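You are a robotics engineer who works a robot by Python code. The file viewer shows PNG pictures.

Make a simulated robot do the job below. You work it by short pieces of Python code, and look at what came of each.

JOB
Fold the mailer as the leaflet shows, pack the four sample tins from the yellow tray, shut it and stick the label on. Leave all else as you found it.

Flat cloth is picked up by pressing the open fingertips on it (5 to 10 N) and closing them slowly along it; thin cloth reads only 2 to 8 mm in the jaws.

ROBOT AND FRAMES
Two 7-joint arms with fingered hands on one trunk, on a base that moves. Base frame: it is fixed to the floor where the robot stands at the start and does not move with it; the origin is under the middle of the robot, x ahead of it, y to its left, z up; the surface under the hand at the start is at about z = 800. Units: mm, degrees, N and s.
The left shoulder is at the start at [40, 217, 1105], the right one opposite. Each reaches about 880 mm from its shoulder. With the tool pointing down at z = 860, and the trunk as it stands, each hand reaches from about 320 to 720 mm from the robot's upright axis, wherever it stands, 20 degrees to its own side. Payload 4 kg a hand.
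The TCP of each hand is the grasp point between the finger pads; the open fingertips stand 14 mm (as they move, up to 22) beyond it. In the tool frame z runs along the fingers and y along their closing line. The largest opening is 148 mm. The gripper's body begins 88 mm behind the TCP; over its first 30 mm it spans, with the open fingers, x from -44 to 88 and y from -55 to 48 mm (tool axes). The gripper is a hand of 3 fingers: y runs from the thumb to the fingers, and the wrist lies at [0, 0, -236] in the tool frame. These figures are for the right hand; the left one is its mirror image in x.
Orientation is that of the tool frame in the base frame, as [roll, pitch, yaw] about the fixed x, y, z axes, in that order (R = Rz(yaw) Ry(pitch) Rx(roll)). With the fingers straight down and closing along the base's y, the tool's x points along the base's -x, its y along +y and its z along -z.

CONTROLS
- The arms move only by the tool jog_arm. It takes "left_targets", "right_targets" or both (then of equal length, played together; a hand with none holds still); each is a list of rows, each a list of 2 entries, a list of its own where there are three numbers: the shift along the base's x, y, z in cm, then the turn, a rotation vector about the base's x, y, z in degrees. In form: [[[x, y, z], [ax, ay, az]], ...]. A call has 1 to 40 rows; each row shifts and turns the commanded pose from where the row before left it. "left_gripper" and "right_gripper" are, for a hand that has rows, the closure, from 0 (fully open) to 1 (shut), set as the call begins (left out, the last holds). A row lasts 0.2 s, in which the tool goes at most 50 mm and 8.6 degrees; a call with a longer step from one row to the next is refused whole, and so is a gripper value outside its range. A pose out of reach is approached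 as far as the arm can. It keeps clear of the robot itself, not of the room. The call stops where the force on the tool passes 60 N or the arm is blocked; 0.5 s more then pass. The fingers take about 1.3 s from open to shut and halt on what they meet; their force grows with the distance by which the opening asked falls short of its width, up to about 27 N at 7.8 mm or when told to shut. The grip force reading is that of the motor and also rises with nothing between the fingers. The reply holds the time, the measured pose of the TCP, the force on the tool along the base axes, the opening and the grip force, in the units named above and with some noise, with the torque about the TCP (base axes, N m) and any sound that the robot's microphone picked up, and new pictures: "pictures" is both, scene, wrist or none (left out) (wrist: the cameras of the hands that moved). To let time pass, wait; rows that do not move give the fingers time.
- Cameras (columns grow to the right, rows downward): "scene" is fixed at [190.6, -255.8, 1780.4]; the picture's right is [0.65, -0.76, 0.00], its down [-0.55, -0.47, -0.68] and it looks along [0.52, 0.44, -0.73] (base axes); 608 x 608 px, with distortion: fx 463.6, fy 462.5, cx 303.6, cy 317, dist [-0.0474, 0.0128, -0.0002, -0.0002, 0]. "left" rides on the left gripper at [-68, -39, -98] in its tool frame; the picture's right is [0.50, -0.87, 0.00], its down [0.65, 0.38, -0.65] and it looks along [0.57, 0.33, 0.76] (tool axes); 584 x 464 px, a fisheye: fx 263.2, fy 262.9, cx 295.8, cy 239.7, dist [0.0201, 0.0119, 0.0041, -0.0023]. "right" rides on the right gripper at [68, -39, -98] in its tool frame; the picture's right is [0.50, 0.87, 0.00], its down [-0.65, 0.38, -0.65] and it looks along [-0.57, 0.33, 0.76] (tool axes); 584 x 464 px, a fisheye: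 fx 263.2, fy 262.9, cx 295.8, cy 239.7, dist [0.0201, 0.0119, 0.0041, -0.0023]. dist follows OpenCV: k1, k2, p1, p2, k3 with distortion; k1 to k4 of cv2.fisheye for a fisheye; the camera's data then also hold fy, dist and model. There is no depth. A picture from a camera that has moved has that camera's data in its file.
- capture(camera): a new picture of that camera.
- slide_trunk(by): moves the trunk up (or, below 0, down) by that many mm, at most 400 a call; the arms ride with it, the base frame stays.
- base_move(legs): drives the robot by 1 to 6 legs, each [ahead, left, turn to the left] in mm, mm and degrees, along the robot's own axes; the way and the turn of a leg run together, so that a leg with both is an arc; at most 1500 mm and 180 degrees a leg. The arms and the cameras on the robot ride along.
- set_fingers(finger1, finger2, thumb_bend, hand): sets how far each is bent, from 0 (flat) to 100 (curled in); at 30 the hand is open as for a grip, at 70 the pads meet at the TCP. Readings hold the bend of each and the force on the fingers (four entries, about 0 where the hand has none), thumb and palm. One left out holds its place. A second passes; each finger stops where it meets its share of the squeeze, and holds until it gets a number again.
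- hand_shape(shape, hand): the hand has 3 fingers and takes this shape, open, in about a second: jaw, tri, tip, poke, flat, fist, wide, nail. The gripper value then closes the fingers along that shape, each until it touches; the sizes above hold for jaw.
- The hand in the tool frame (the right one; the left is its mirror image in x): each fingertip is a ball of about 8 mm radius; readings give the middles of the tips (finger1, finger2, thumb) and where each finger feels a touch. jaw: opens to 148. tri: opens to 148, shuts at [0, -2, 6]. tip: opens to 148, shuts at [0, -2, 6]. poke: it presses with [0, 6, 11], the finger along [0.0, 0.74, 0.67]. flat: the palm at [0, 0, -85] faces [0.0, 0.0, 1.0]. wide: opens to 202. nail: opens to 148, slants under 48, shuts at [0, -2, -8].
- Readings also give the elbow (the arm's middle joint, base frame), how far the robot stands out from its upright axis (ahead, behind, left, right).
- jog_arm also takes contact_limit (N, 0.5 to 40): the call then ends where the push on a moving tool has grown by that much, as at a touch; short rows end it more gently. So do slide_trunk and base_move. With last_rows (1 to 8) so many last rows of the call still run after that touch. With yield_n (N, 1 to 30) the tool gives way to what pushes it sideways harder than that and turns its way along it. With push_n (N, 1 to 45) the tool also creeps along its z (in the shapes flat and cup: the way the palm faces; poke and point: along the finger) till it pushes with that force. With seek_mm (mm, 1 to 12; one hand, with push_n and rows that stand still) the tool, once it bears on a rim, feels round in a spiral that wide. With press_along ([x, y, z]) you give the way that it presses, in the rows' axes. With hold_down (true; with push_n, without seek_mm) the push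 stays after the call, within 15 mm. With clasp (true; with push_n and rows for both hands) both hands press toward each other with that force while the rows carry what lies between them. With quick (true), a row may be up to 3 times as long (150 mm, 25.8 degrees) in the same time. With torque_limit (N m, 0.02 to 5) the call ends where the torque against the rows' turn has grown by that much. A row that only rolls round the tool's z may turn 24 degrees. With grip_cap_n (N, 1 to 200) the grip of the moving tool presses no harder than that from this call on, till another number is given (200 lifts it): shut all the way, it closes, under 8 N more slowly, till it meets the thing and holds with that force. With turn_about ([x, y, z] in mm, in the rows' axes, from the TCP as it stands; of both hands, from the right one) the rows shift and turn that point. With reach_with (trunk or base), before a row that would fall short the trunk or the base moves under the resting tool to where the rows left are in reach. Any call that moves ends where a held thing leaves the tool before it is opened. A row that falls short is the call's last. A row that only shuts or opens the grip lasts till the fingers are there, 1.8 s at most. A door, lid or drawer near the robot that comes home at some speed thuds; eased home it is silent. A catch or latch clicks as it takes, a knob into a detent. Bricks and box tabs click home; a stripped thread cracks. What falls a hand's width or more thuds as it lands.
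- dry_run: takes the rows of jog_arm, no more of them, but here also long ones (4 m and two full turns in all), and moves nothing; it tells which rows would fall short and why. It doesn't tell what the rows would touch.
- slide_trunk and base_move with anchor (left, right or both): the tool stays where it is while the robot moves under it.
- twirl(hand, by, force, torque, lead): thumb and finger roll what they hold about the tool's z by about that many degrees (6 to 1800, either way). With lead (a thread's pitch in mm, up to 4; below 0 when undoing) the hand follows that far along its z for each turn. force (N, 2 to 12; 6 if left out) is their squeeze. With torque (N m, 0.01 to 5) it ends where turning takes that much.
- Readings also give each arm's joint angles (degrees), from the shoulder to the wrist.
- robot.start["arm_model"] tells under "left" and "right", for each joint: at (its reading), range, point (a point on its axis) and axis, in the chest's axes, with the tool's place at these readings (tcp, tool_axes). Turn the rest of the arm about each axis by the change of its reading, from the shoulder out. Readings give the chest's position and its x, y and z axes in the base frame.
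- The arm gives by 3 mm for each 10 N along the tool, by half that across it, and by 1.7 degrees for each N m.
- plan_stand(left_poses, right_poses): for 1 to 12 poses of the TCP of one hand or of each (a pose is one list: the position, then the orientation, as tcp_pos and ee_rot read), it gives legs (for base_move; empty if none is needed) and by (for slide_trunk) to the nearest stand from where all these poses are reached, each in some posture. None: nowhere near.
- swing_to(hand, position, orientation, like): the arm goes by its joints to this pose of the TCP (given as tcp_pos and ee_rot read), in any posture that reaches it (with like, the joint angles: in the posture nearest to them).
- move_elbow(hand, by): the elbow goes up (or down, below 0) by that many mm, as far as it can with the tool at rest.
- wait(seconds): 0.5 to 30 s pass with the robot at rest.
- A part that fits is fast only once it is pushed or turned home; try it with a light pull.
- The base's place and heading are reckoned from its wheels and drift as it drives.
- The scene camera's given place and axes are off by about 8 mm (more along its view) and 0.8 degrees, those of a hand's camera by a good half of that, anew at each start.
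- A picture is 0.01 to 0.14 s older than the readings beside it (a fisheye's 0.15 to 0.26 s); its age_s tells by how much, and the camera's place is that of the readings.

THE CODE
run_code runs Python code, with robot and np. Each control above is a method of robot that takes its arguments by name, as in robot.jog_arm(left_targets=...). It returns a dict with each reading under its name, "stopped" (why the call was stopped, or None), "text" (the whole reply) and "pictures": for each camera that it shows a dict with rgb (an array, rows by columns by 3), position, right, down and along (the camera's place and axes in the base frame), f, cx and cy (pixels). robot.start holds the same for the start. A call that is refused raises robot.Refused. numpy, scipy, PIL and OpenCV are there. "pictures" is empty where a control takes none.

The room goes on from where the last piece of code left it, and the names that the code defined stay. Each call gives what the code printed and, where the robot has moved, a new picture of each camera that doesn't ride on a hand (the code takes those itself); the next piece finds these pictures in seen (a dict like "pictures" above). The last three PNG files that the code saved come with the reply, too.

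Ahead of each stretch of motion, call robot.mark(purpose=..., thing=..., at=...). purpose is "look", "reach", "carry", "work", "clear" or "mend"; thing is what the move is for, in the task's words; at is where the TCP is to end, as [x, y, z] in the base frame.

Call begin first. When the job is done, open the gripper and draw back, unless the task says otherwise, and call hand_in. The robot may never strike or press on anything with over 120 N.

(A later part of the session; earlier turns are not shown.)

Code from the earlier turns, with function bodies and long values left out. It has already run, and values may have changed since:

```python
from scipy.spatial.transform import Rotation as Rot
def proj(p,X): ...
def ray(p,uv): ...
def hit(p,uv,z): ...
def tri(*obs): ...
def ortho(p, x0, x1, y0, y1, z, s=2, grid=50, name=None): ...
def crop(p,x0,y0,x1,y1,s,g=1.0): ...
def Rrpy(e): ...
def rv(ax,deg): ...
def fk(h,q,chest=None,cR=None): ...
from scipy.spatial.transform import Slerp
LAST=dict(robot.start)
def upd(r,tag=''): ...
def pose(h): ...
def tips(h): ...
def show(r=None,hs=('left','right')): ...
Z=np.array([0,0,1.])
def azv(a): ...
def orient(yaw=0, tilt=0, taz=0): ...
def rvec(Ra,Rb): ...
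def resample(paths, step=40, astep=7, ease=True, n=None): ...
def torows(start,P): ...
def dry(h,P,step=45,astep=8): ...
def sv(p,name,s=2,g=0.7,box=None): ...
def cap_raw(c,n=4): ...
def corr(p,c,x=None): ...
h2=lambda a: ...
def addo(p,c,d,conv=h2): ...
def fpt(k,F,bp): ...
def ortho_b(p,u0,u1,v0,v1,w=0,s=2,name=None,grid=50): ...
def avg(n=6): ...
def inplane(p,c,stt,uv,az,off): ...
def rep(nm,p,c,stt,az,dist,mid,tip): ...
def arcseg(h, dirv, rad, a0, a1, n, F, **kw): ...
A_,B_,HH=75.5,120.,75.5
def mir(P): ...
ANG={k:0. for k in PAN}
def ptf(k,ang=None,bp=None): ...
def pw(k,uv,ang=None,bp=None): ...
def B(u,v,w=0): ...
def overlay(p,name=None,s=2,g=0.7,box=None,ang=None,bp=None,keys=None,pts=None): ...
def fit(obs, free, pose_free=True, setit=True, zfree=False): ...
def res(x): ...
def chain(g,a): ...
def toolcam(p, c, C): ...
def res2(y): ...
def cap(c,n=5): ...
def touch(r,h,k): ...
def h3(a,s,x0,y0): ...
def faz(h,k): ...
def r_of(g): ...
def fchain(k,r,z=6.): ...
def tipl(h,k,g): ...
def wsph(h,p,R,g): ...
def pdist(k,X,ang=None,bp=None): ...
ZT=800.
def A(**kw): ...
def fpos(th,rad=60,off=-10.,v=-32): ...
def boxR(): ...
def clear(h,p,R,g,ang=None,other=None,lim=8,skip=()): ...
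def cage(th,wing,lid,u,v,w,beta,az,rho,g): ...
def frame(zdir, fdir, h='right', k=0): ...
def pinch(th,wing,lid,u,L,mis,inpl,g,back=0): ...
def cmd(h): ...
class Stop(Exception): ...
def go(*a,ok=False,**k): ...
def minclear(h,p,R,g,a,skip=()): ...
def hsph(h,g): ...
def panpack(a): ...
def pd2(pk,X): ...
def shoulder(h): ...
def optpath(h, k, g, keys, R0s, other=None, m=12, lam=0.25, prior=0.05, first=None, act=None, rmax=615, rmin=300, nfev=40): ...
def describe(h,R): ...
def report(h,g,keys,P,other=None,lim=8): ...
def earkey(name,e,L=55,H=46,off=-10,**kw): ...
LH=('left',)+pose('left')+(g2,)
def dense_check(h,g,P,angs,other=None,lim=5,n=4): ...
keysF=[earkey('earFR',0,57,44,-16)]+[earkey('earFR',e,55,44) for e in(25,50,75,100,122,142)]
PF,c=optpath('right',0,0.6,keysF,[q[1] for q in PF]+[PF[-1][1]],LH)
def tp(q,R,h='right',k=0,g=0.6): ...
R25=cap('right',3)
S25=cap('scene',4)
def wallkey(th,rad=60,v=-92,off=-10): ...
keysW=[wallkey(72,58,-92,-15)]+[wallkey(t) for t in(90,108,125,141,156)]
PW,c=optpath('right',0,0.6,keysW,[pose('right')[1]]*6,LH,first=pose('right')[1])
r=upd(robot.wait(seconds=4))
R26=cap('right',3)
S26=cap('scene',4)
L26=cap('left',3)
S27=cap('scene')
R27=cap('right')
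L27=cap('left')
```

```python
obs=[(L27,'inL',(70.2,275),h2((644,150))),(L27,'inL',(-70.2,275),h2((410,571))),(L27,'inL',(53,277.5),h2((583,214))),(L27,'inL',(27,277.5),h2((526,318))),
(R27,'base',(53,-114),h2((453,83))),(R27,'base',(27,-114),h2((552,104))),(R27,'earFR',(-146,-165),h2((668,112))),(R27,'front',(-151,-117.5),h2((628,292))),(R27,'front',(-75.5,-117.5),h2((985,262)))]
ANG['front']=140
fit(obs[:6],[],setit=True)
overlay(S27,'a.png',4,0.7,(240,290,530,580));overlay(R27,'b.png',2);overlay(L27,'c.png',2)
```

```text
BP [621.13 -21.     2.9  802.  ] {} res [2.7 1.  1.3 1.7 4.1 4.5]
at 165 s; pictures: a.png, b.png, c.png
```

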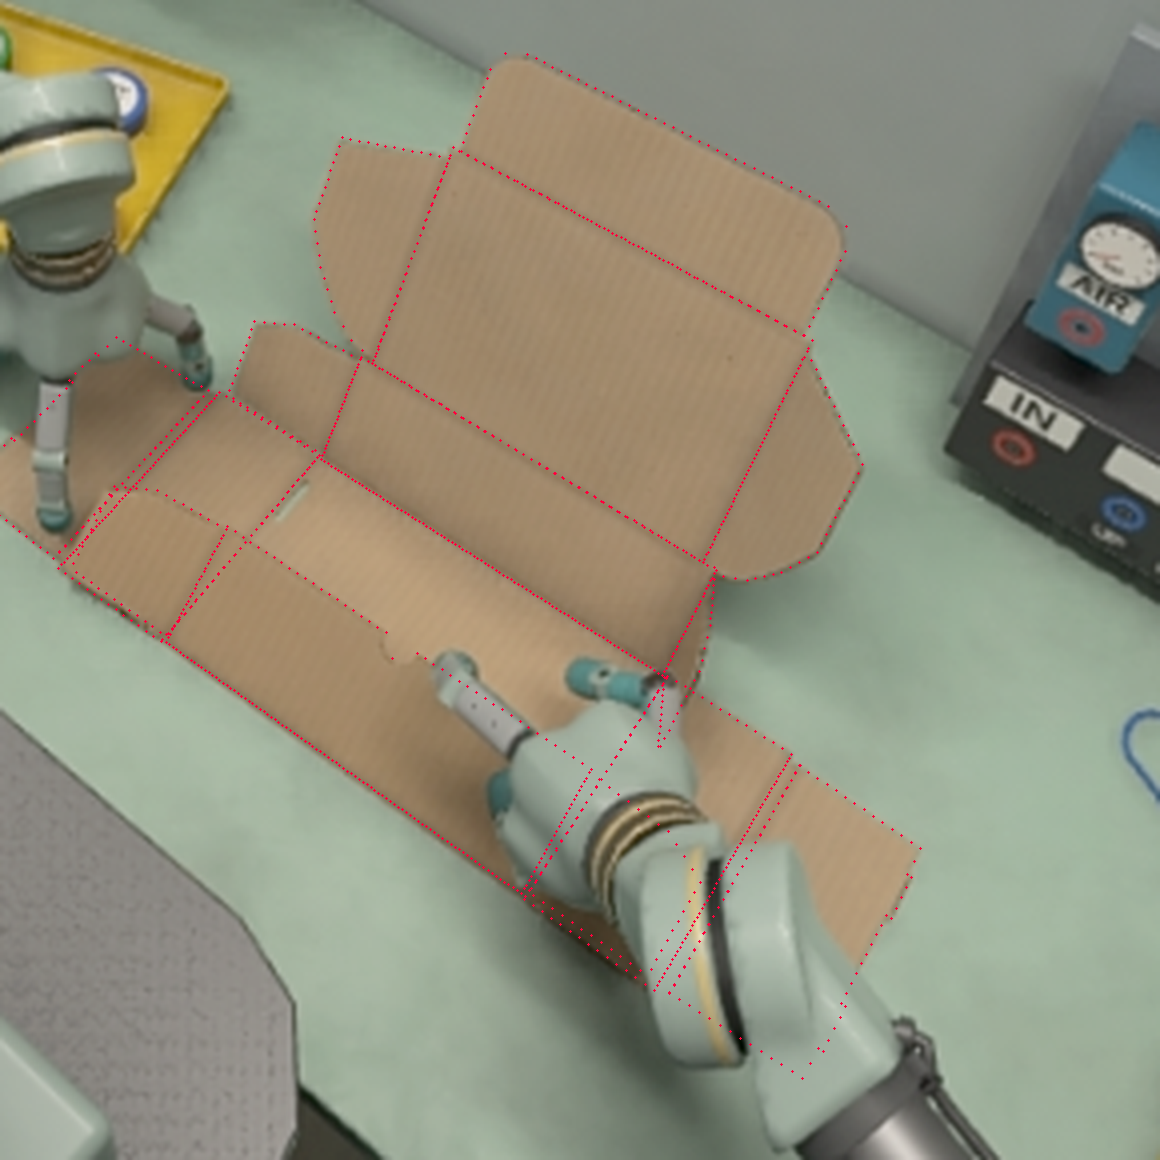

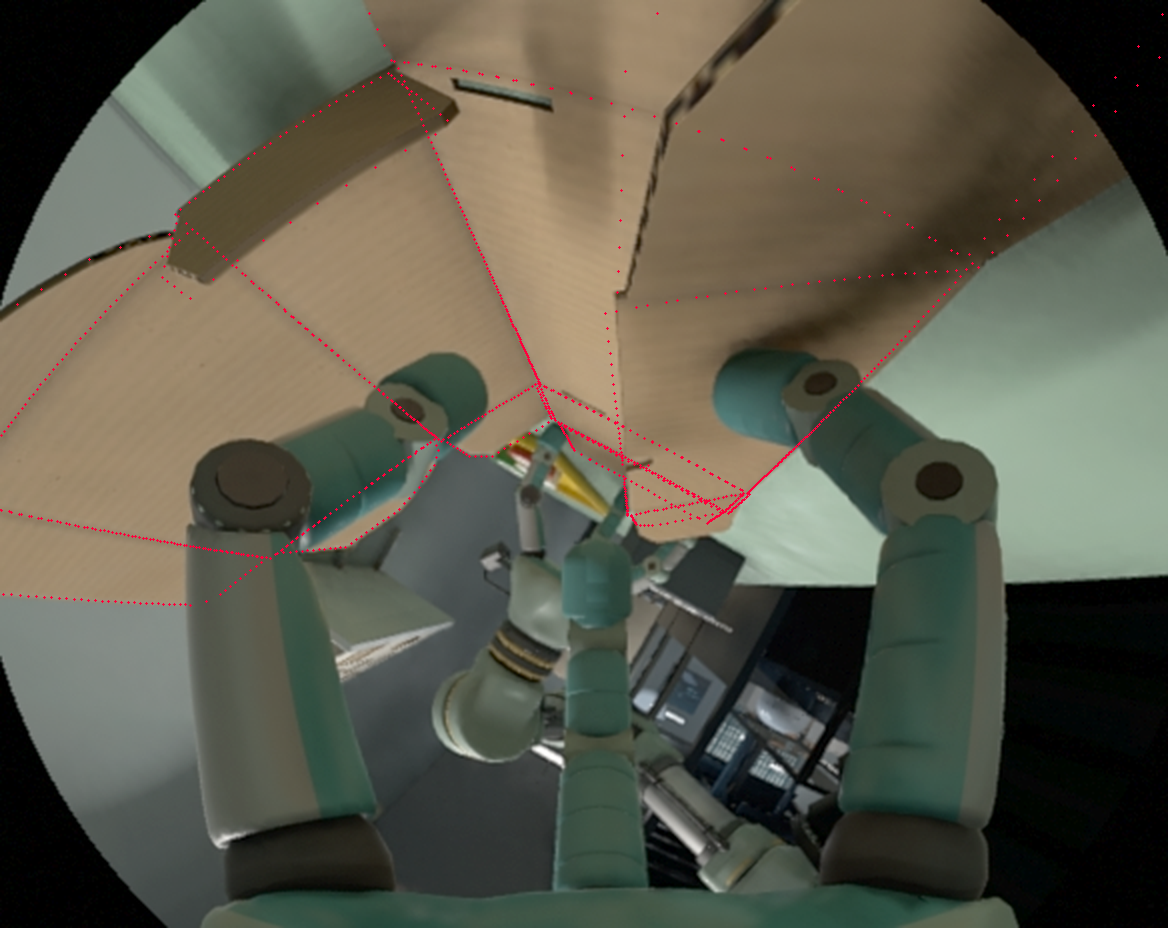

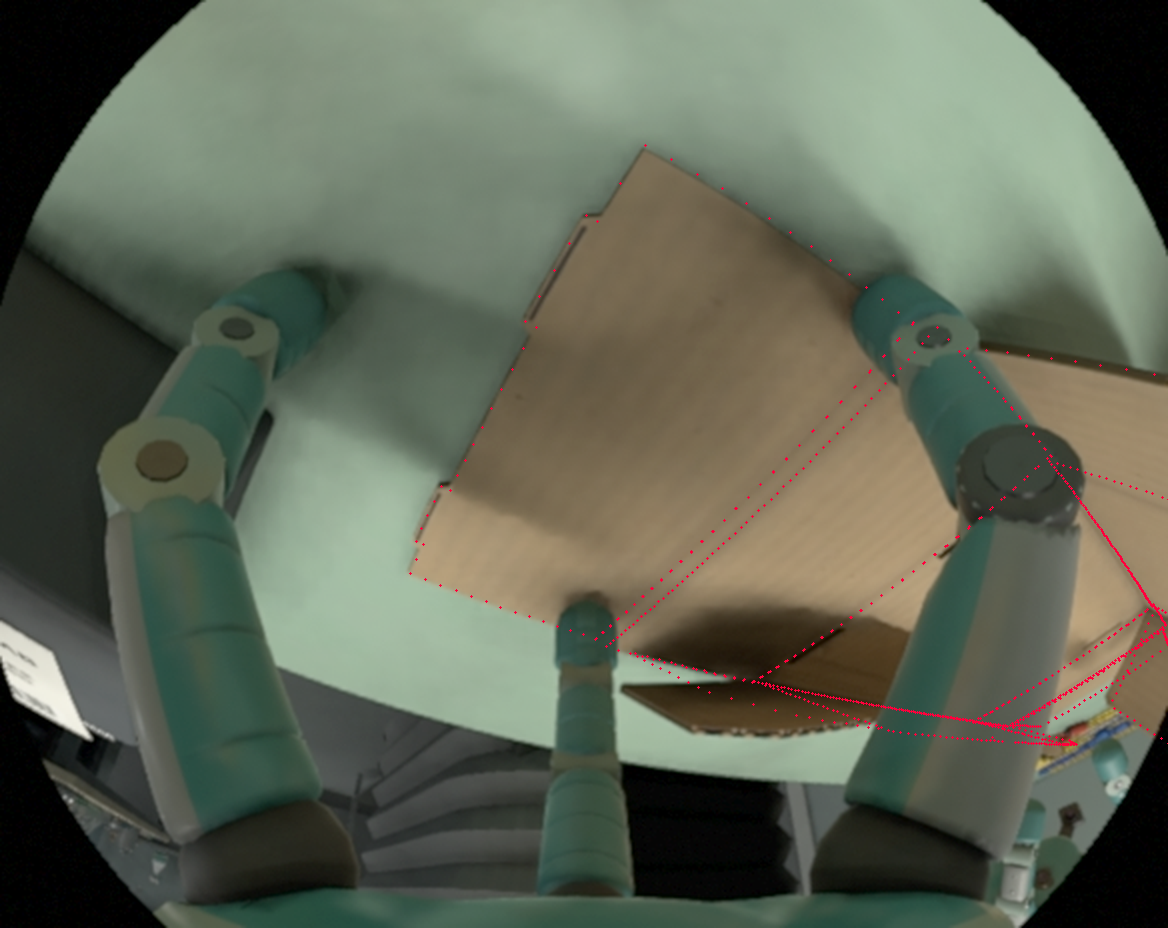

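```python
print(LAST['right_force'])
r=upd(robot.wait(seconds=3)); show(r)
Rf,tf=ptf('front',A(front=138)); print('tip in front panel',Rf.T@(tips('right')[0]-tf))
print('cmd',cmd('right')[0]-pose('right')[0])
for (a,q,_),(p,R) in zip(keysF,PF): print({k:round(float(v)) for k,v in a.items() if k in('front','earFR')},np.round(q),describe('right',R))
```

```text
[-4.5, 1.0, 9.3]
stopped: None | clock 167.7
left p [616.2, 228.9, 815.3] rot [179.6, -1.3, -118.1] F [1.8, -3.1, 26.9] T [-0.48, 0.93, 0.65] w 130.4 gf 0.1 ff [5.2, 18.4, 0.1, 0.0, 4.3, 0.0]
   tips [[612.4, 301.6, 808.2], [555.0, 190.7, 811.4], [681.6, 193.9, 808.9]] q [82.6, 49.6, -89.9, 115.0, -128.3, 104.5, 4.6] bend [35.0, 36.0, 35.0]
right p [600.0, -101.4, 870.8] rot [-166.8, 47.2, -105.4] F [-4.2, 1.1, 7.8] T [-0.01, 0.22, -0.05] w 59.0 gf 0.1 ff [8.4, 0.1, 0.0, 0.1, 0.0, 0.0]
   tips [[579.6, -110.5, 840.0], [591.9, -68.6, 886.6], [635.8, -113.3, 872.6]] q [54.2, 56.7, -63.8, 138.9, -141.3, 64.9, 83.7] bend [54.0, 54.0, 54.0]
   > left_mean force: [1.71, -2.04, 28.54]
   > left_still pressing with: 28
   > left_touch: [[-70.5, 36.3, 14.3], [65.8, 39.4, 14.0], [0.3, -74.3, 10.5]]
   > right_mean force: [-3.88, 1.31, 8.35]
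   > right_touch: [[35.2, 14.3, 14.2], -, -]
tip in front panel [-122.81  -87.32   -8.48]
cmd [ 0.25  0.15 -3.72]
{'front': 72, 'earFR': 0} [ 500. -193.  839.] tilt 72 az 249
{'front': 72, 'earFR': 25} [ 529. -190.  848.] tilt 73 az 248
{'front': 72, 'earFR': 50} [ 549. -179.  855.] tilt 74 az 248
{'front': 72, 'earFR': 75} [ 564. -161.  859.] tilt 74 az 248
{'front': 72, 'earFR': 100} [ 569. -137.  861.] tilt 74 az 248
{'front': 72, 'earFR': 122} [ 566. -116.  860.] tilt 75 az 248
{'front': 72, 'earFR': 142} [557. -99. 857.] tilt 75 az 248
at 168 s; pictures: scene
```

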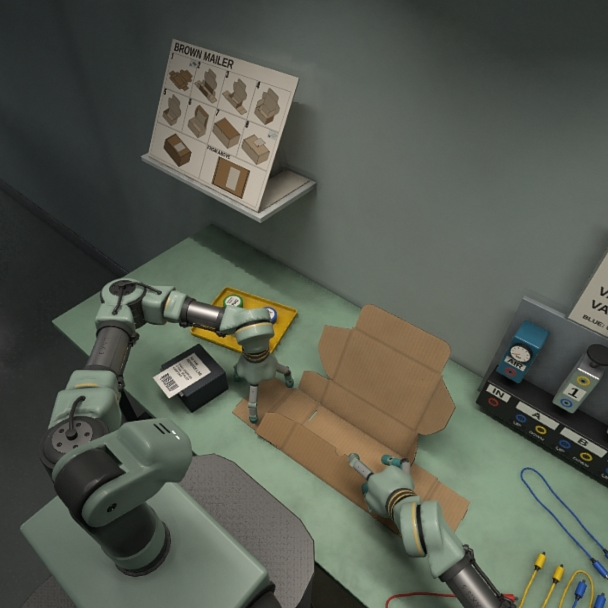

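```python
LH=('left',)+pose('left')+(0.11,)
keys=[wallkey(120,52,-92),wallkey(98,52,-98),wallkey(78,52,-108,-14)]
keys+=[earkey('earFR',0,L=25,H=48,off=-20,front=78),earkey('earFR',0,off=-18,front=78)]
keys+=[earkey('earFR',e,front=78) for e in (25,50,75,100,122,142)]
R0=pose('right')[1]
sl=Slerp([0,1],Rot.from_matrix([R0,PF[0][1]]))
R0s=[sl(t).as_matrix() for t in (0.2,0.45,0.7,0.9,1)]+[p[1] for p in PF[1:]]
P,c=optpath('right',0,0.6,keys,R0s,LH,first=R0); print(c); report('right',0.6,keys,P,LH)
print(describe('right',R0))
print(dry('right',P))
keysF2,PF2=keys,P
```

```text
12.040636509719793
[ 568. -116.  852.] tilt 59 az 244 wr [ 494. -289. 1009.] ['front/f0T -0']
[ 548. -123.  855.] tilt 63 az 248 wr [ 481. -311.  997.] ['front/f0T -0', 'earFR/f0d 8']
[ 527. -134.  850.] tilt 68 az 252 wr [ 463. -334.  976.] ['front/f0T 4', 'earFR/f0d 7']
[ 523. -169.  845.] tilt 69 az 248 wr [ 441. -365.  966.] []
[ 527. -198.  843.] tilt 71 az 248 wr [ 440. -397.  957.] ['earFR/f0T 8']
[ 559. -196.  850.] tilt 72 az 248 wr [ 469. -396.  958.] ['earFR/f0T 0']
[ 579. -184.  854.] tilt 73 az 248 wr [ 487. -385.  959.] ['earFR/f0T -0']
[ 593. -164.  858.] tilt 74 az 248 wr [ 499. -366.  960.] ['earFR/f0T 0']
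[ 597. -140.  859.] tilt 74 az 248 wr [ 502. -343.  959.] ['earFR/f0T -0']
[ 592. -119.  858.] tilt 75 az 248 wr [ 497. -322.  957.] ['earFR/f0T -0']
[ 581. -103.  856.] tilt 75 az 248 wr [ 487. -307.  954.] ['earFR/f0T 0']
tilt 49 az 237
every row is in reach
right fingertips at the last pose, as now bent (base frame): [[582.0, -103.0, 851.0], [541.0, -75.0, 893.0], [600.0, -93.0, 914.0]]
at 168 s; pictures: scene
```

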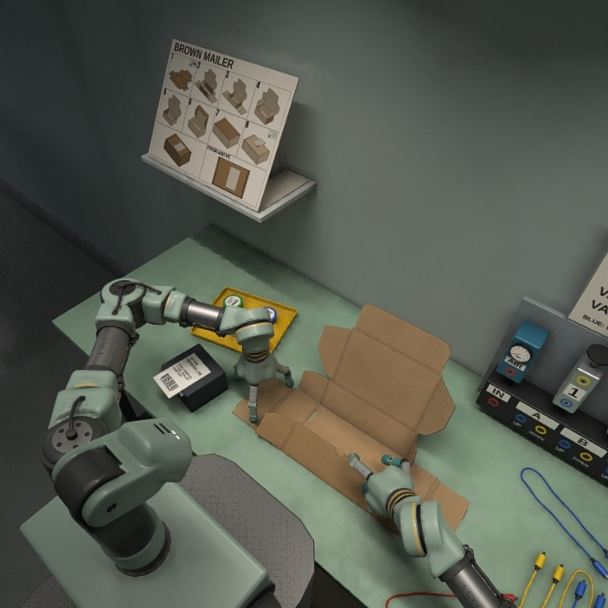

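```python
robot.mark(purpose='reach',thing='right front ear of the mailer',at=PF2[4][0].round().tolist())
r=go(right=PF2[:5],step=22,astep=6,start={'right':cmd('right')}); show(r)
S28=cap('scene');R28=cap('right');L28=cap('left')
ANG['front']=78
overlay(S28,'a.png',4,0.7,(240,290,530,580));overlay(R28,'b.png',2);overlay(L28,'c.png',2)
```

```text
stopped: None | clock 171.1
left p [618.4, 229.9, 814.8] rot [179.9, -1.4, -118.5] F [3.8, -0.8, 28.3] T [-0.5, 0.81, 0.36] w 131.7 gf 0.1 ff [5.1, 17.6, 0.0, 0.0, 5.4, 0.0]
   tips [[616.8, 303.3, 807.6], [556.0, 192.4, 811.1], [683.6, 194.5, 808.8]] q [82.5, 49.8, -89.8, 115.0, -128.2, 104.2, 4.1] bend [34.0, 35.0, 34.0]
right p [522.5, -188.5, 881.1] rot [-117.3, 45.4, -42.3] F [0.5, 0.8, -0.1] T [0.01, 0.0, 0.0] w 58.5 gf 0.1 ff [0.0, 0.0, 0.0, 0.0, 0.0, 0.1]
   tips [[526.6, -196.6, 844.1], [494.1, -166.0, 889.8], [553.6, -186.5, 902.4]] q [16.2, 85.4, -47.4, 134.1, -34.8, 18.8, -47.4] bend [54.0, 54.0, 54.0]
   > left_still pressing with: 28
   > left_touch: [[-70.1, 36.5, 14.0], [66.7, 41.5, 13.8], [0.3, -73.5, 13.0]]
   > right joints allow a turn about the tool's z of: [230.0, -150.0]
at 171 s; pictures: scene, a.png, b.png, c.png
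```

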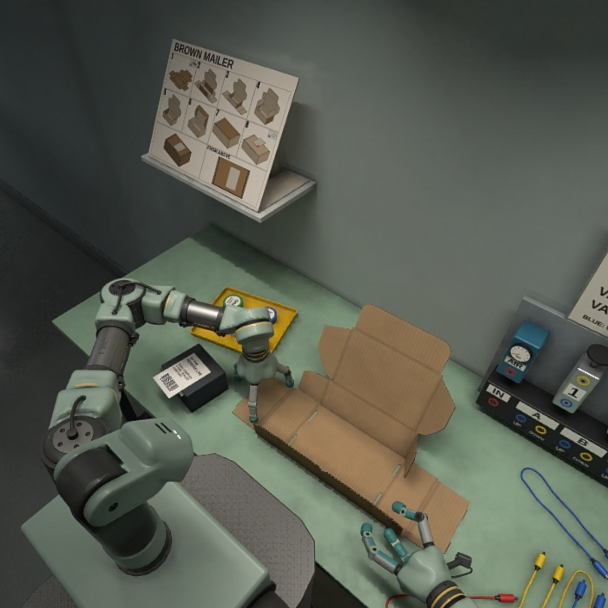

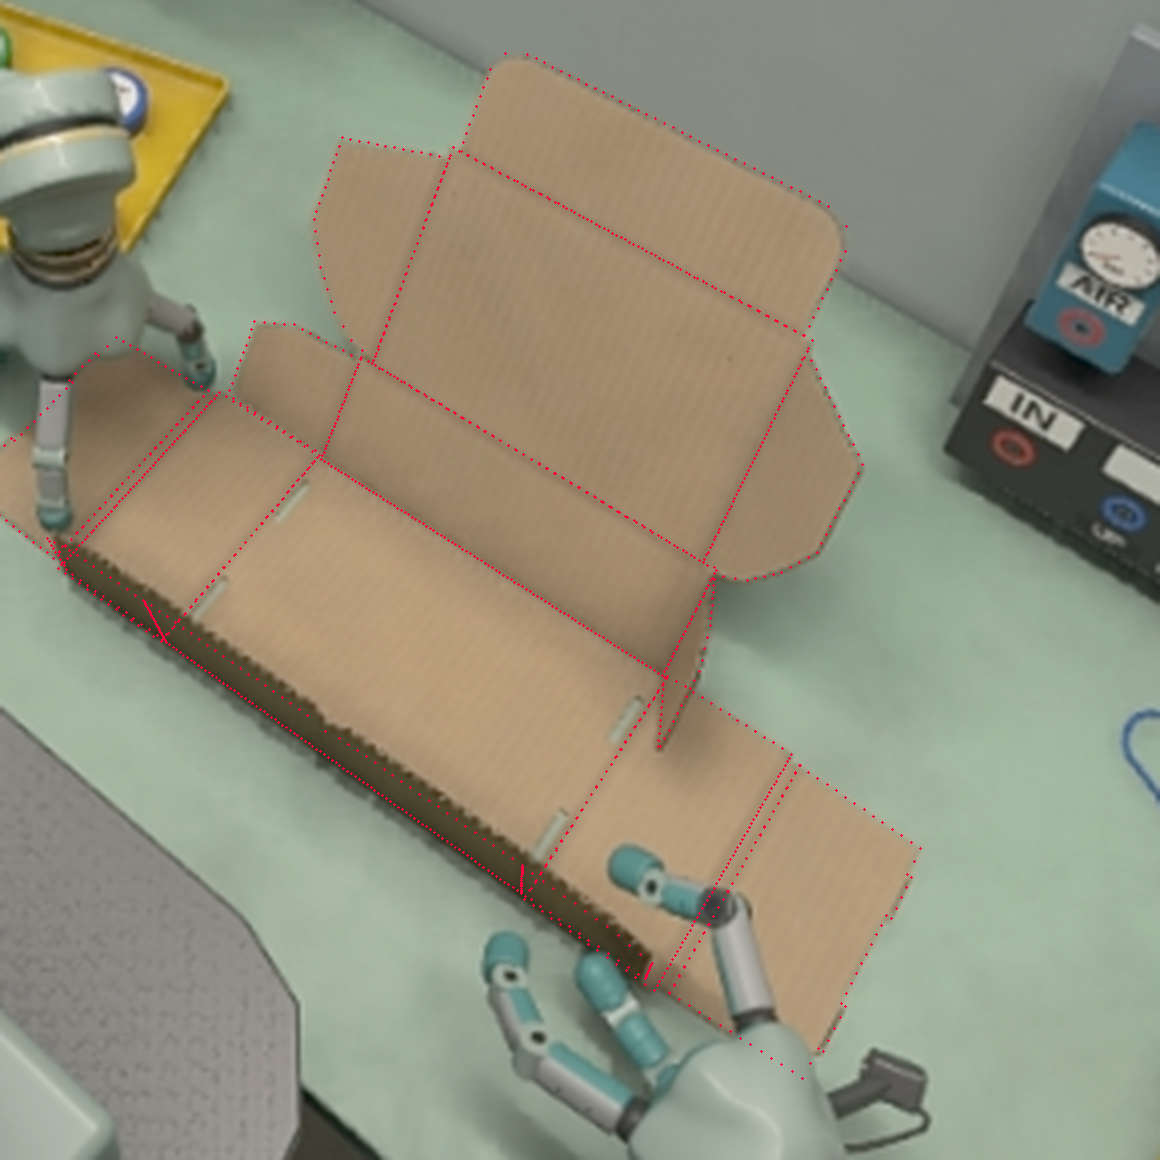

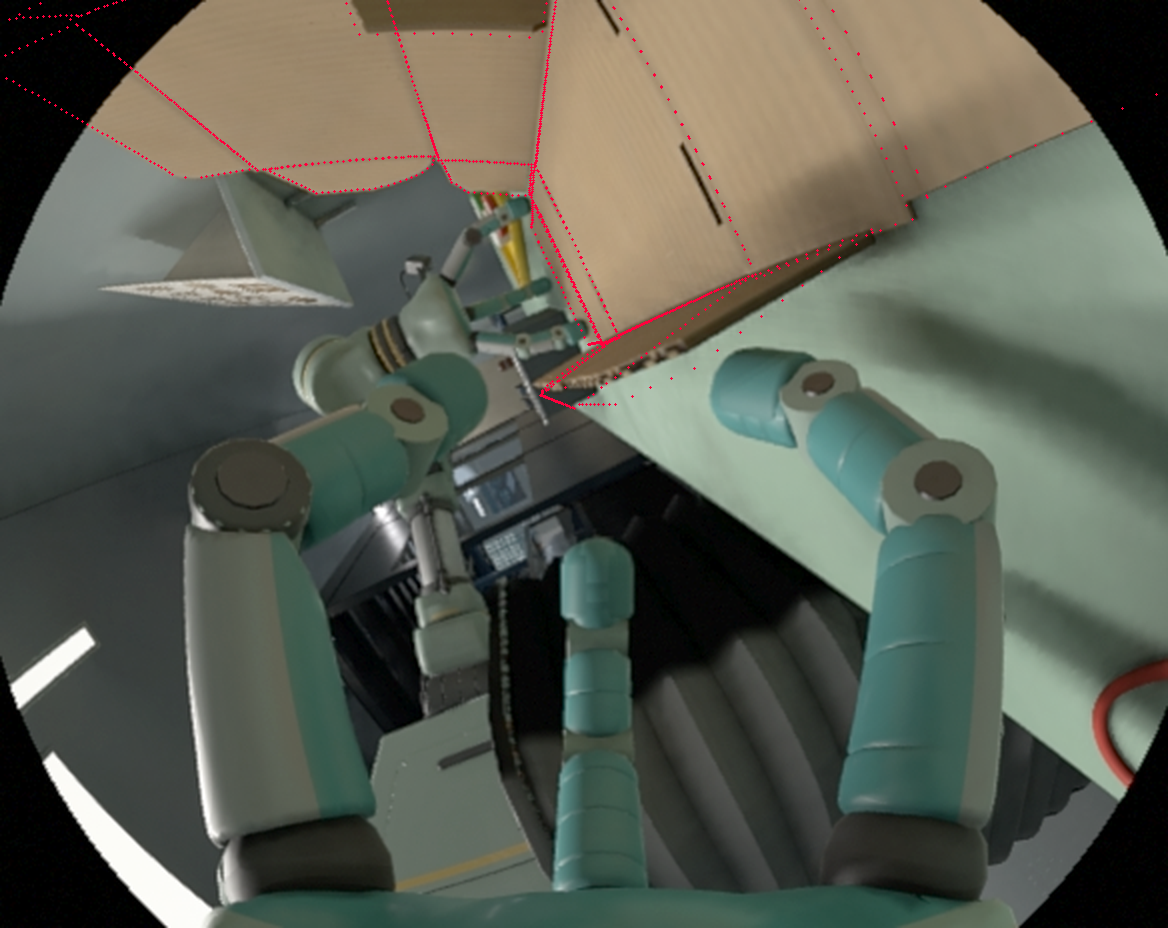

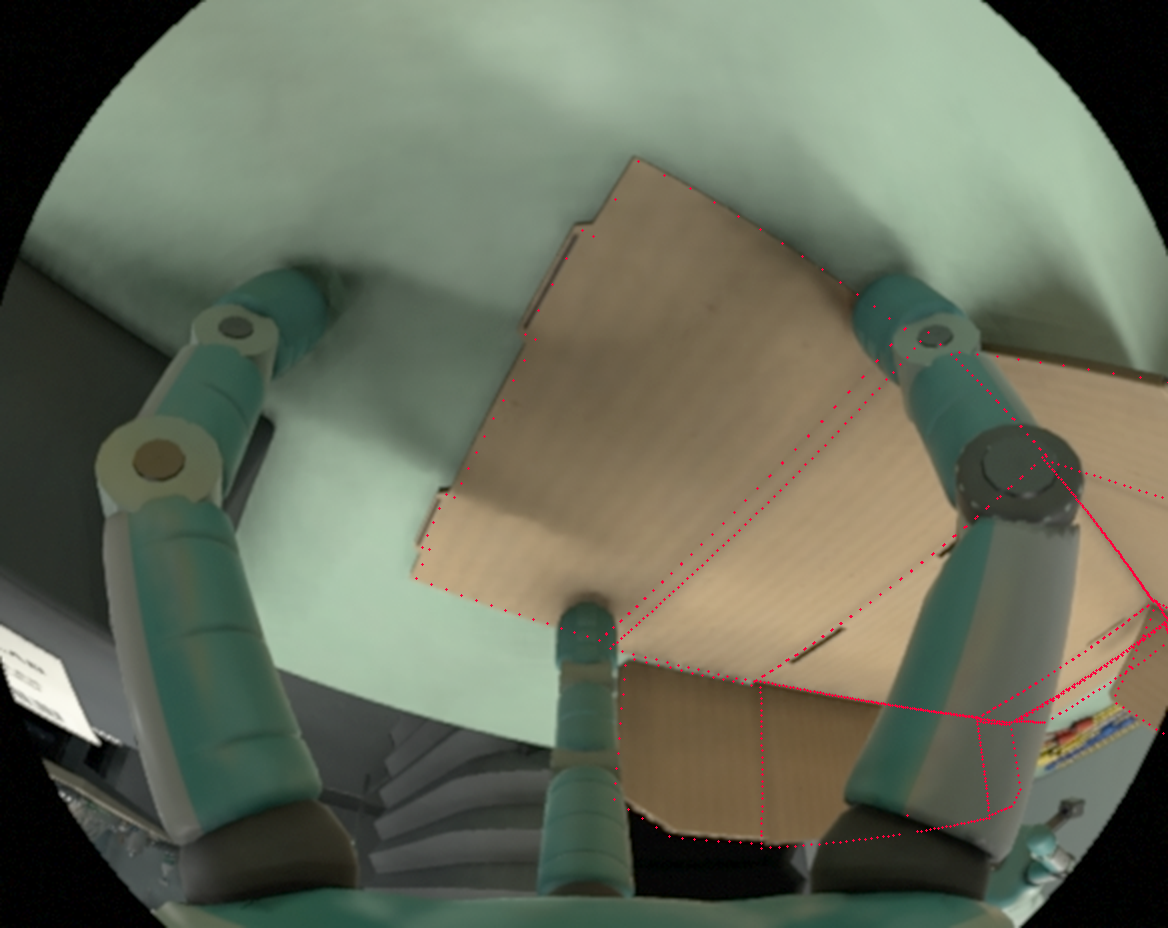

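```python
obs=[(L28,'earFL',(-146,165),h2((668,832))),(L28,'earFL',(-133.5,190),h2((622,797))),(R28,'earFR',(-146,-165),h2((533,386))),(R28,'earFR',(-133.5,-190),h2((690,345))),(R28,'earFR',(-82,-190),h2((876,238))),(S28,'front',(-141,0),h3((323,722),4,240,290))]
fit(obs,['front','earFR','earFL'],pose_free=False)
overlay(S28,'a.png',4,0.7,(240,290,530,580));overlay(R28,'b.png',2)
keys=[earkey('earFR',e) for e in (0,25,50,75,100,122,142,152)]
R0=pose('right')[1]
P,c=optpath('right',0,0.6,keys,[R0]+[p[1] for p in PF2[5:]]+[PF2[-1][1]],LH,first=R0); print(c); report('right',0.6,keys,P,LH)
keysF3,PF3=keys,P
```

```text
BP [621.13 -21.     2.9  802.  ] {'front': np.float64(83.3), 'earFR': np.float64(-1.5), 'earFL': np.float64(-0.5)} res [ 5.6  0.7 34.1  3.4  0.6  2.2]
0.4684476667067136
[ 539. -198.  847.] tilt 73 az 250 wr [ 455. -401.  954.] ['earFR/f0T -0']
[ 563. -196.  849.] tilt 73 az 250 wr [ 480. -400.  956.] ['earFR/f0T 0']
[ 584. -184.  852.] tilt 73 az 251 wr [ 502. -389.  957.] ['earFR/f0T 0']
[ 598. -164.  854.] tilt 73 az 251 wr [ 518. -371.  958.] ['earFR/f0T 0']
[ 602. -140.  854.] tilt 74 az 252 wr [ 525. -348.  957.] ['earFR/f0T 0']
[ 597. -119.  854.] tilt 74 az 253 wr [ 523. -329.  956.] ['earFR/f0T 0']
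[ 586. -103.  853.] tilt 74 az 254 wr [ 516. -315.  954.] ['earFR/f0T -0']
[578. -97. 852.] tilt 74 az 255 wr [ 513. -310.  952.] ['earFR/f0T 0']
at 171 s; pictures: a.png, b.png
```

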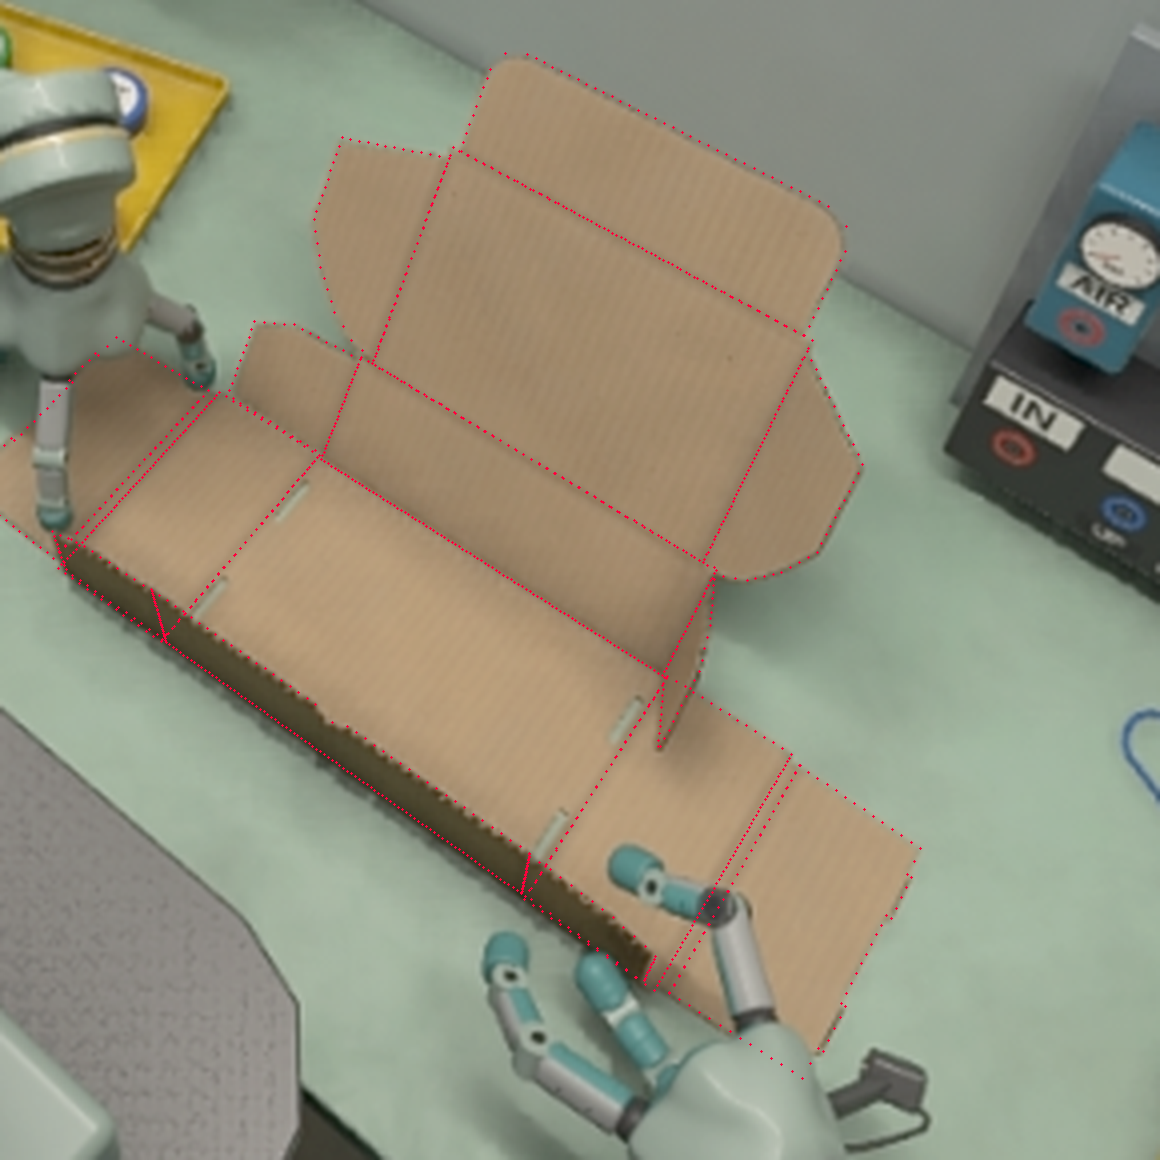

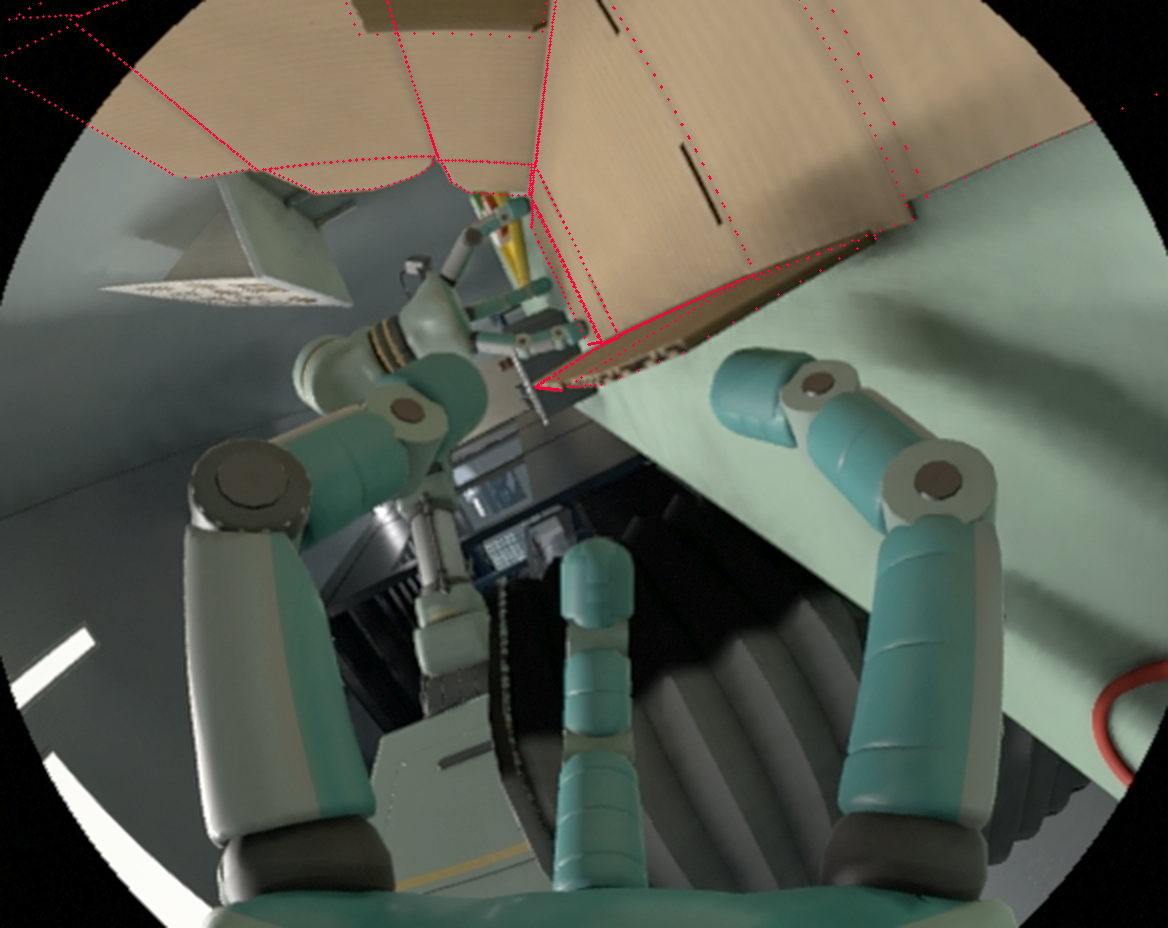

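```python
ANG['earFR']=0;ANG['earFL']=0
from scipy.optimize import least_squares
def hold_search(kA,kB,vB,g,tilt0=30,wing=45,ear=85,seed=0,wl=0.25):
    h='right'; a=A(back=87,lid=0,wingR=wing,earBR=ear,earFR=ear); pk=panpack(a); S,N=hsph(h,g); N=np.array(N)
    Rw,tw=ptf('back',a); Rb,tb=ptf('base',a); kC=3-kA-kB
    isA=np.isin(N,['f%dT'%kA,'f%dd'%kA]); isT=np.isin(N,['f0T','f1T','f2T','f0d','f1d','f2d'])
    # initial guess from the triangle
    qa=pw('back',(75.5+52,-104,-10),a); s=r_of(g)*3**.5; dz=qa[2]-810
    du=np.sqrt(max(s*s-dz*dz-(vB+104)**2,100)); qb=B(88-du,vB,8)
    best=None
    for t in (20,45,70):
        z0=-(np.cos(np.radians(t))*Z+np.sin(np.radians(t))*azv(270)); e=(qa-qb)/np.linalg.norm(qa-qb); z0=z0-e*(z0@e); z0/=np.linalg.norm(z0)
        el=tipl(h,kA,g)-tipl(h,kB,g); el/=np.linalg.norm(el)
        R0=np.array([e,np.cross(z0,e),z0]).T@np.array([el,np.cross(Z,el),Z])
        p0=qa-R0@tipl(h,kA,g)
        if (Rb.T@(p0-tb))[1]>(vB-104)/2+5 and t==20: return None
        def f(x):
            R=Rot.from_rotvec(np.radians(x[3:])).as_matrix()@R0; p=p0+x[:3]; X=S[:,:3]@R.T+p; v=np.zeros(len(S))
            for q in pk:
                mm=np.full(len(S),5.)
                if q[0]=='back': mm=np.where(isA,0,3)
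                if q[0] in('base','outR','stripR','inR'): mm=np.where(isT,-1,5)
                v=np.maximum(v,mm-(pd2(q,X)-S[:,3]))
            v=np.maximum(v,np.where(isT,0,5)-(X[:,2]-S[:,3]-ZT))
            ta=Rw.T@(p+R@tipl(h,kA,g)-tw); tb_=Rb.T@(p+R@tipl(h,kB,g)-tb)
            return np.r_[v,3*(ta[2]+10),max(0,75.5+42-ta[0],ta[0]-75.5-66),max(0,-106-ta[1]),3*(tb_[2]-8),tb_[1]-vB,max(0,abs(tb_[0])-55),wl*np.degrees(np.arccos(-R[2,2]))*0.1],p,R,ta,tb_
        so=least_squares(lambda x:f(x)[0],np.full(6,.1),jac=lambda x:np.array([(f(x+.3*e)[0]-f(x)[0])/.3 for e in np.eye(6)]).T,max_nfev=40)
        if best is None or so.cost<best[0]: best=(so.cost,)+f(so.x)[1:]+(a,)
    return best
for kA,kB in((0,1),(1,0),(0,2),(2,0),(1,2),(2,1)):
    for vB in(-150,-175,-210):
        for g in(0.0,0.25):
            b=hold_search(kA,kB,vB,g)
            if b is None: continue
            c,p,R,ta,tb_,a=b; kC=3-kA-kB
            print(kA,kB,vB,g,'cost %.1f'%c,describe('right',R),'A',(ta-[75.5,0,0]).round(),'B',tb_.round(),'C',(boxR().T@(p+R@tipl('right',kC,g)-B(0,0))).round(),clear('right',p,R,g,a,None,3))
```

```text
0 1 -210 0.25 cost 71.9 tilt 28 az 271 A [  59. -113.  -11.] B [  59. -206.    8.] C [ -17. -136.   44.] ['back/f0d 0', 'earFR/f2T 3', 'earBR/f0d 1', 'stripR/f1T 1', 'inR/f1T 0', 'wingR/cam 2', 'table/f1T 2']
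1 0 -150 0.0 cost 100.1 tilt 32 az 240 A [  70. -112.  -12.] B [ -30. -153.    8.] C [  84. -237.    3.] ['back/f1d -2', 'lid/f1d 1', 'earBR/f1d -0', 'outR/f0T 0', 'wingR/f1d 1', 'table/f2T -3']
1 0 -150 0.25 cost 59.3 tilt 40 az 250 A [  68. -111.  -12.] B [   7. -151.    8.] C [ 106. -199.    3.] ['back/f1d -1', 'lid/f1d 1', 'earBR/f1d 0', 'outR/f0T 0', 'wingR/f1d 1', 'table/f2T -3']
1 0 -175 0.0 cost 60.0 tilt 30 az 251 A [  69. -109.  -12.] B [ -19. -176.    8.] C [ 110. -235.    4.] ['back/f1d -2', 'lid/f1d 0', 'earBR/f1d 0', 'outR/f0T 0', 'wingR/f1d 0', 'table/f2T -2']
1 0 -175 0.25 cost 30.6 tilt 39 az 268 A [  66. -109.  -11.] B [  24. -176.    8.] C [ 133. -190.    4.] ['back/f1d -0', 'lid/f1d 1', 'earBR/f1d 1', 'outR/f0T 0', 'wingR/f1d 1', 'table/f2T -2']
1 0 -210 0.0 cost 25.2 tilt 29 az 272 A [  66. -108.  -11.] B [  12. -211.    8.] C [ 153. -219.    5.] ['back/f1d -0', 'lid/f1d 1', 'earBR/f1d 2', 'inR/f0T 0', 'wingR/f1d 1', 'table/f2T -1']
1 0 -210 0.25 cost 18.2 tilt 22 az 293 A [  42. -108.  -11.] B [  56. -207.    8.] C [ 163. -180.    4.] ['back/f1T 1', 'lid/f1m 3', 'earBR/f1m 2', 'stripR/f0T 1', 'inR/f0T 0', 'table/f2T -2']
0 2 -150 0.0 cost 100.1 tilt 32 az 240 A [  70. -112.  -12.] B [ -30. -153.    8.] C [  84. -237.    2.] ['back/f0d -2', 'lid/f0d 1', 'earBR/f0d -0', 'outR/f2T 0', 'wingR/f0d 1', 'table/f1T -4']
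0 2 -150 0.25 cost 59.3 tilt 40 az 250 A [  68. -111.  -12.] B [   7. -151.    8.] C [ 106. -199.    3.] ['back/f0d -1', 'lid/f0d 1', 'earBR/f0d 0', 'outR/f2T 0', 'wingR/f0d 1', 'table/f1T -3']
0 2 -175 0.0 cost 60.0 tilt 30 az 251 A [  68. -109.  -12.] B [ -19. -176.    8.] C [ 110. -235.    4.] ['back/f0d -2', 'lid/f0d 0', 'earBR/f0d 0', 'outR/f2T 0', 'wingR/f0d 0', 'table/f1T -2']
0 2 -175 0.25 cost 30.5 tilt 38 az 268 A [  66. -110.  -11.] B [  24. -176.    8.] C [ 132. -191.    4.] ['back/f0d -0', 'lid/f0d 1', 'earBR/f0d 1', 'outR/f2T 0', 'wingR/f0d 1', 'table/f1T -2']
0 2 -210 0.0 cost 25.2 tilt 29 az 272 A [  66. -108.  -11.] B [  12. -211.    8.] C [ 153. -219.    5.] ['back/f0d -0', 'lid/f0d 1', 'earBR/f0d 2', 'inR/f2T 0', 'wingR/f0d 1', 'table/f1T -1']
0 2 -210 0.25 cost 18.2 tilt 22 az 293 A [  42. -108.  -11.] B [  56. -208.    8.] C [ 163. -180.    4.] ['back/f0T 1', 'lid/f0m 3', 'earBR/f0m 2', 'stripR/f2T 1', 'inR/f2T 0', 'table/f1T -2']
2 0 -210 0.25 cost 4.7 tilt 27 az 308 A [  41. -108.  -10.] B [  56. -208.    8.] C [ -16. -141.   58.] ['back/f2T -0', 'stripR/f0T 1', 'inR/f0T 0', 'table/f0T 2']
1 2 -210 0.25 cost 4.6 tilt 27 az 308 A [  41. -108.  -10.] B [  56. -208.    8.] C [ -16. -141.   58.] ['back/f1T -0', 'stripR/f2T 1', 'inR/f2T 0', 'table/f2T 2']
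2 1 -150 0.0 cost 100.1 tilt 32 az 240 A [  70. -112.  -12.] B [ -30. -153.    8.] C [  84. -237.    2.] ['back/f2d -2', 'lid/f2d 1', 'earBR/f2d -0', 'outR/f1T 0', 'wingR/f2d 1', 'table/f0T -4']
2 1 -150 0.25 cost 60.1 tilt 41 az 252 A [  69. -109.  -12.] B [   9. -152.    8.] C [ 110. -196.    3.] ['back/f2d -2', 'lid/f2d 1', 'earBR/f2d 0', 'outR/f1T 0', 'wingR/f2d 0', 'table/f0T -3']
2 1 -175 0.0 cost 60.0 tilt 30 az 251 A [  68. -109.  -12.] B [ -19. -176.    8.] C [ 110. -235.    4.] ['back/f2d -2', 'lid/f2d 0', 'earBR/f2d 0', 'outR/f1T 0', 'wingR/f2d 0', 'table/f0T -2']
2 1 -175 0.25 cost 28.0 tilt 39 az 269 A [  67. -108.  -11.] B [  26. -176.    8.] C [ 135. -187.    5.] ['back/f2d -0', 'lid/f2d 1', 'earBR/f2d 2', 'outR/f1T 0', 'wingR/f2d 1', 'table/f0T -1']
2 1 -210 0.0 cost 25.2 tilt 29 az 272 A [  66. -108.  -11.] B [  12. -211.    8.] C [ 153. -219.    5.] ['back/f2d -0', 'lid/f2d 1', 'earBR/f2d 2', 'inR/f1T 0', 'wingR/f2d 1', 'table/f0T -1']
2 1 -210 0.25 cost 17.7 tilt 22 az 293 A [  42. -107.  -11.] B [  57. -207.    8.] C [ 163. -179.    4.] ['back/f2T 1', 'earBR/f2m 2', 'stripR/f1T 1', 'inR/f1T 0', 'table/f0T -2']
at 171 s; pictures: none, as the robot has not moved
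```

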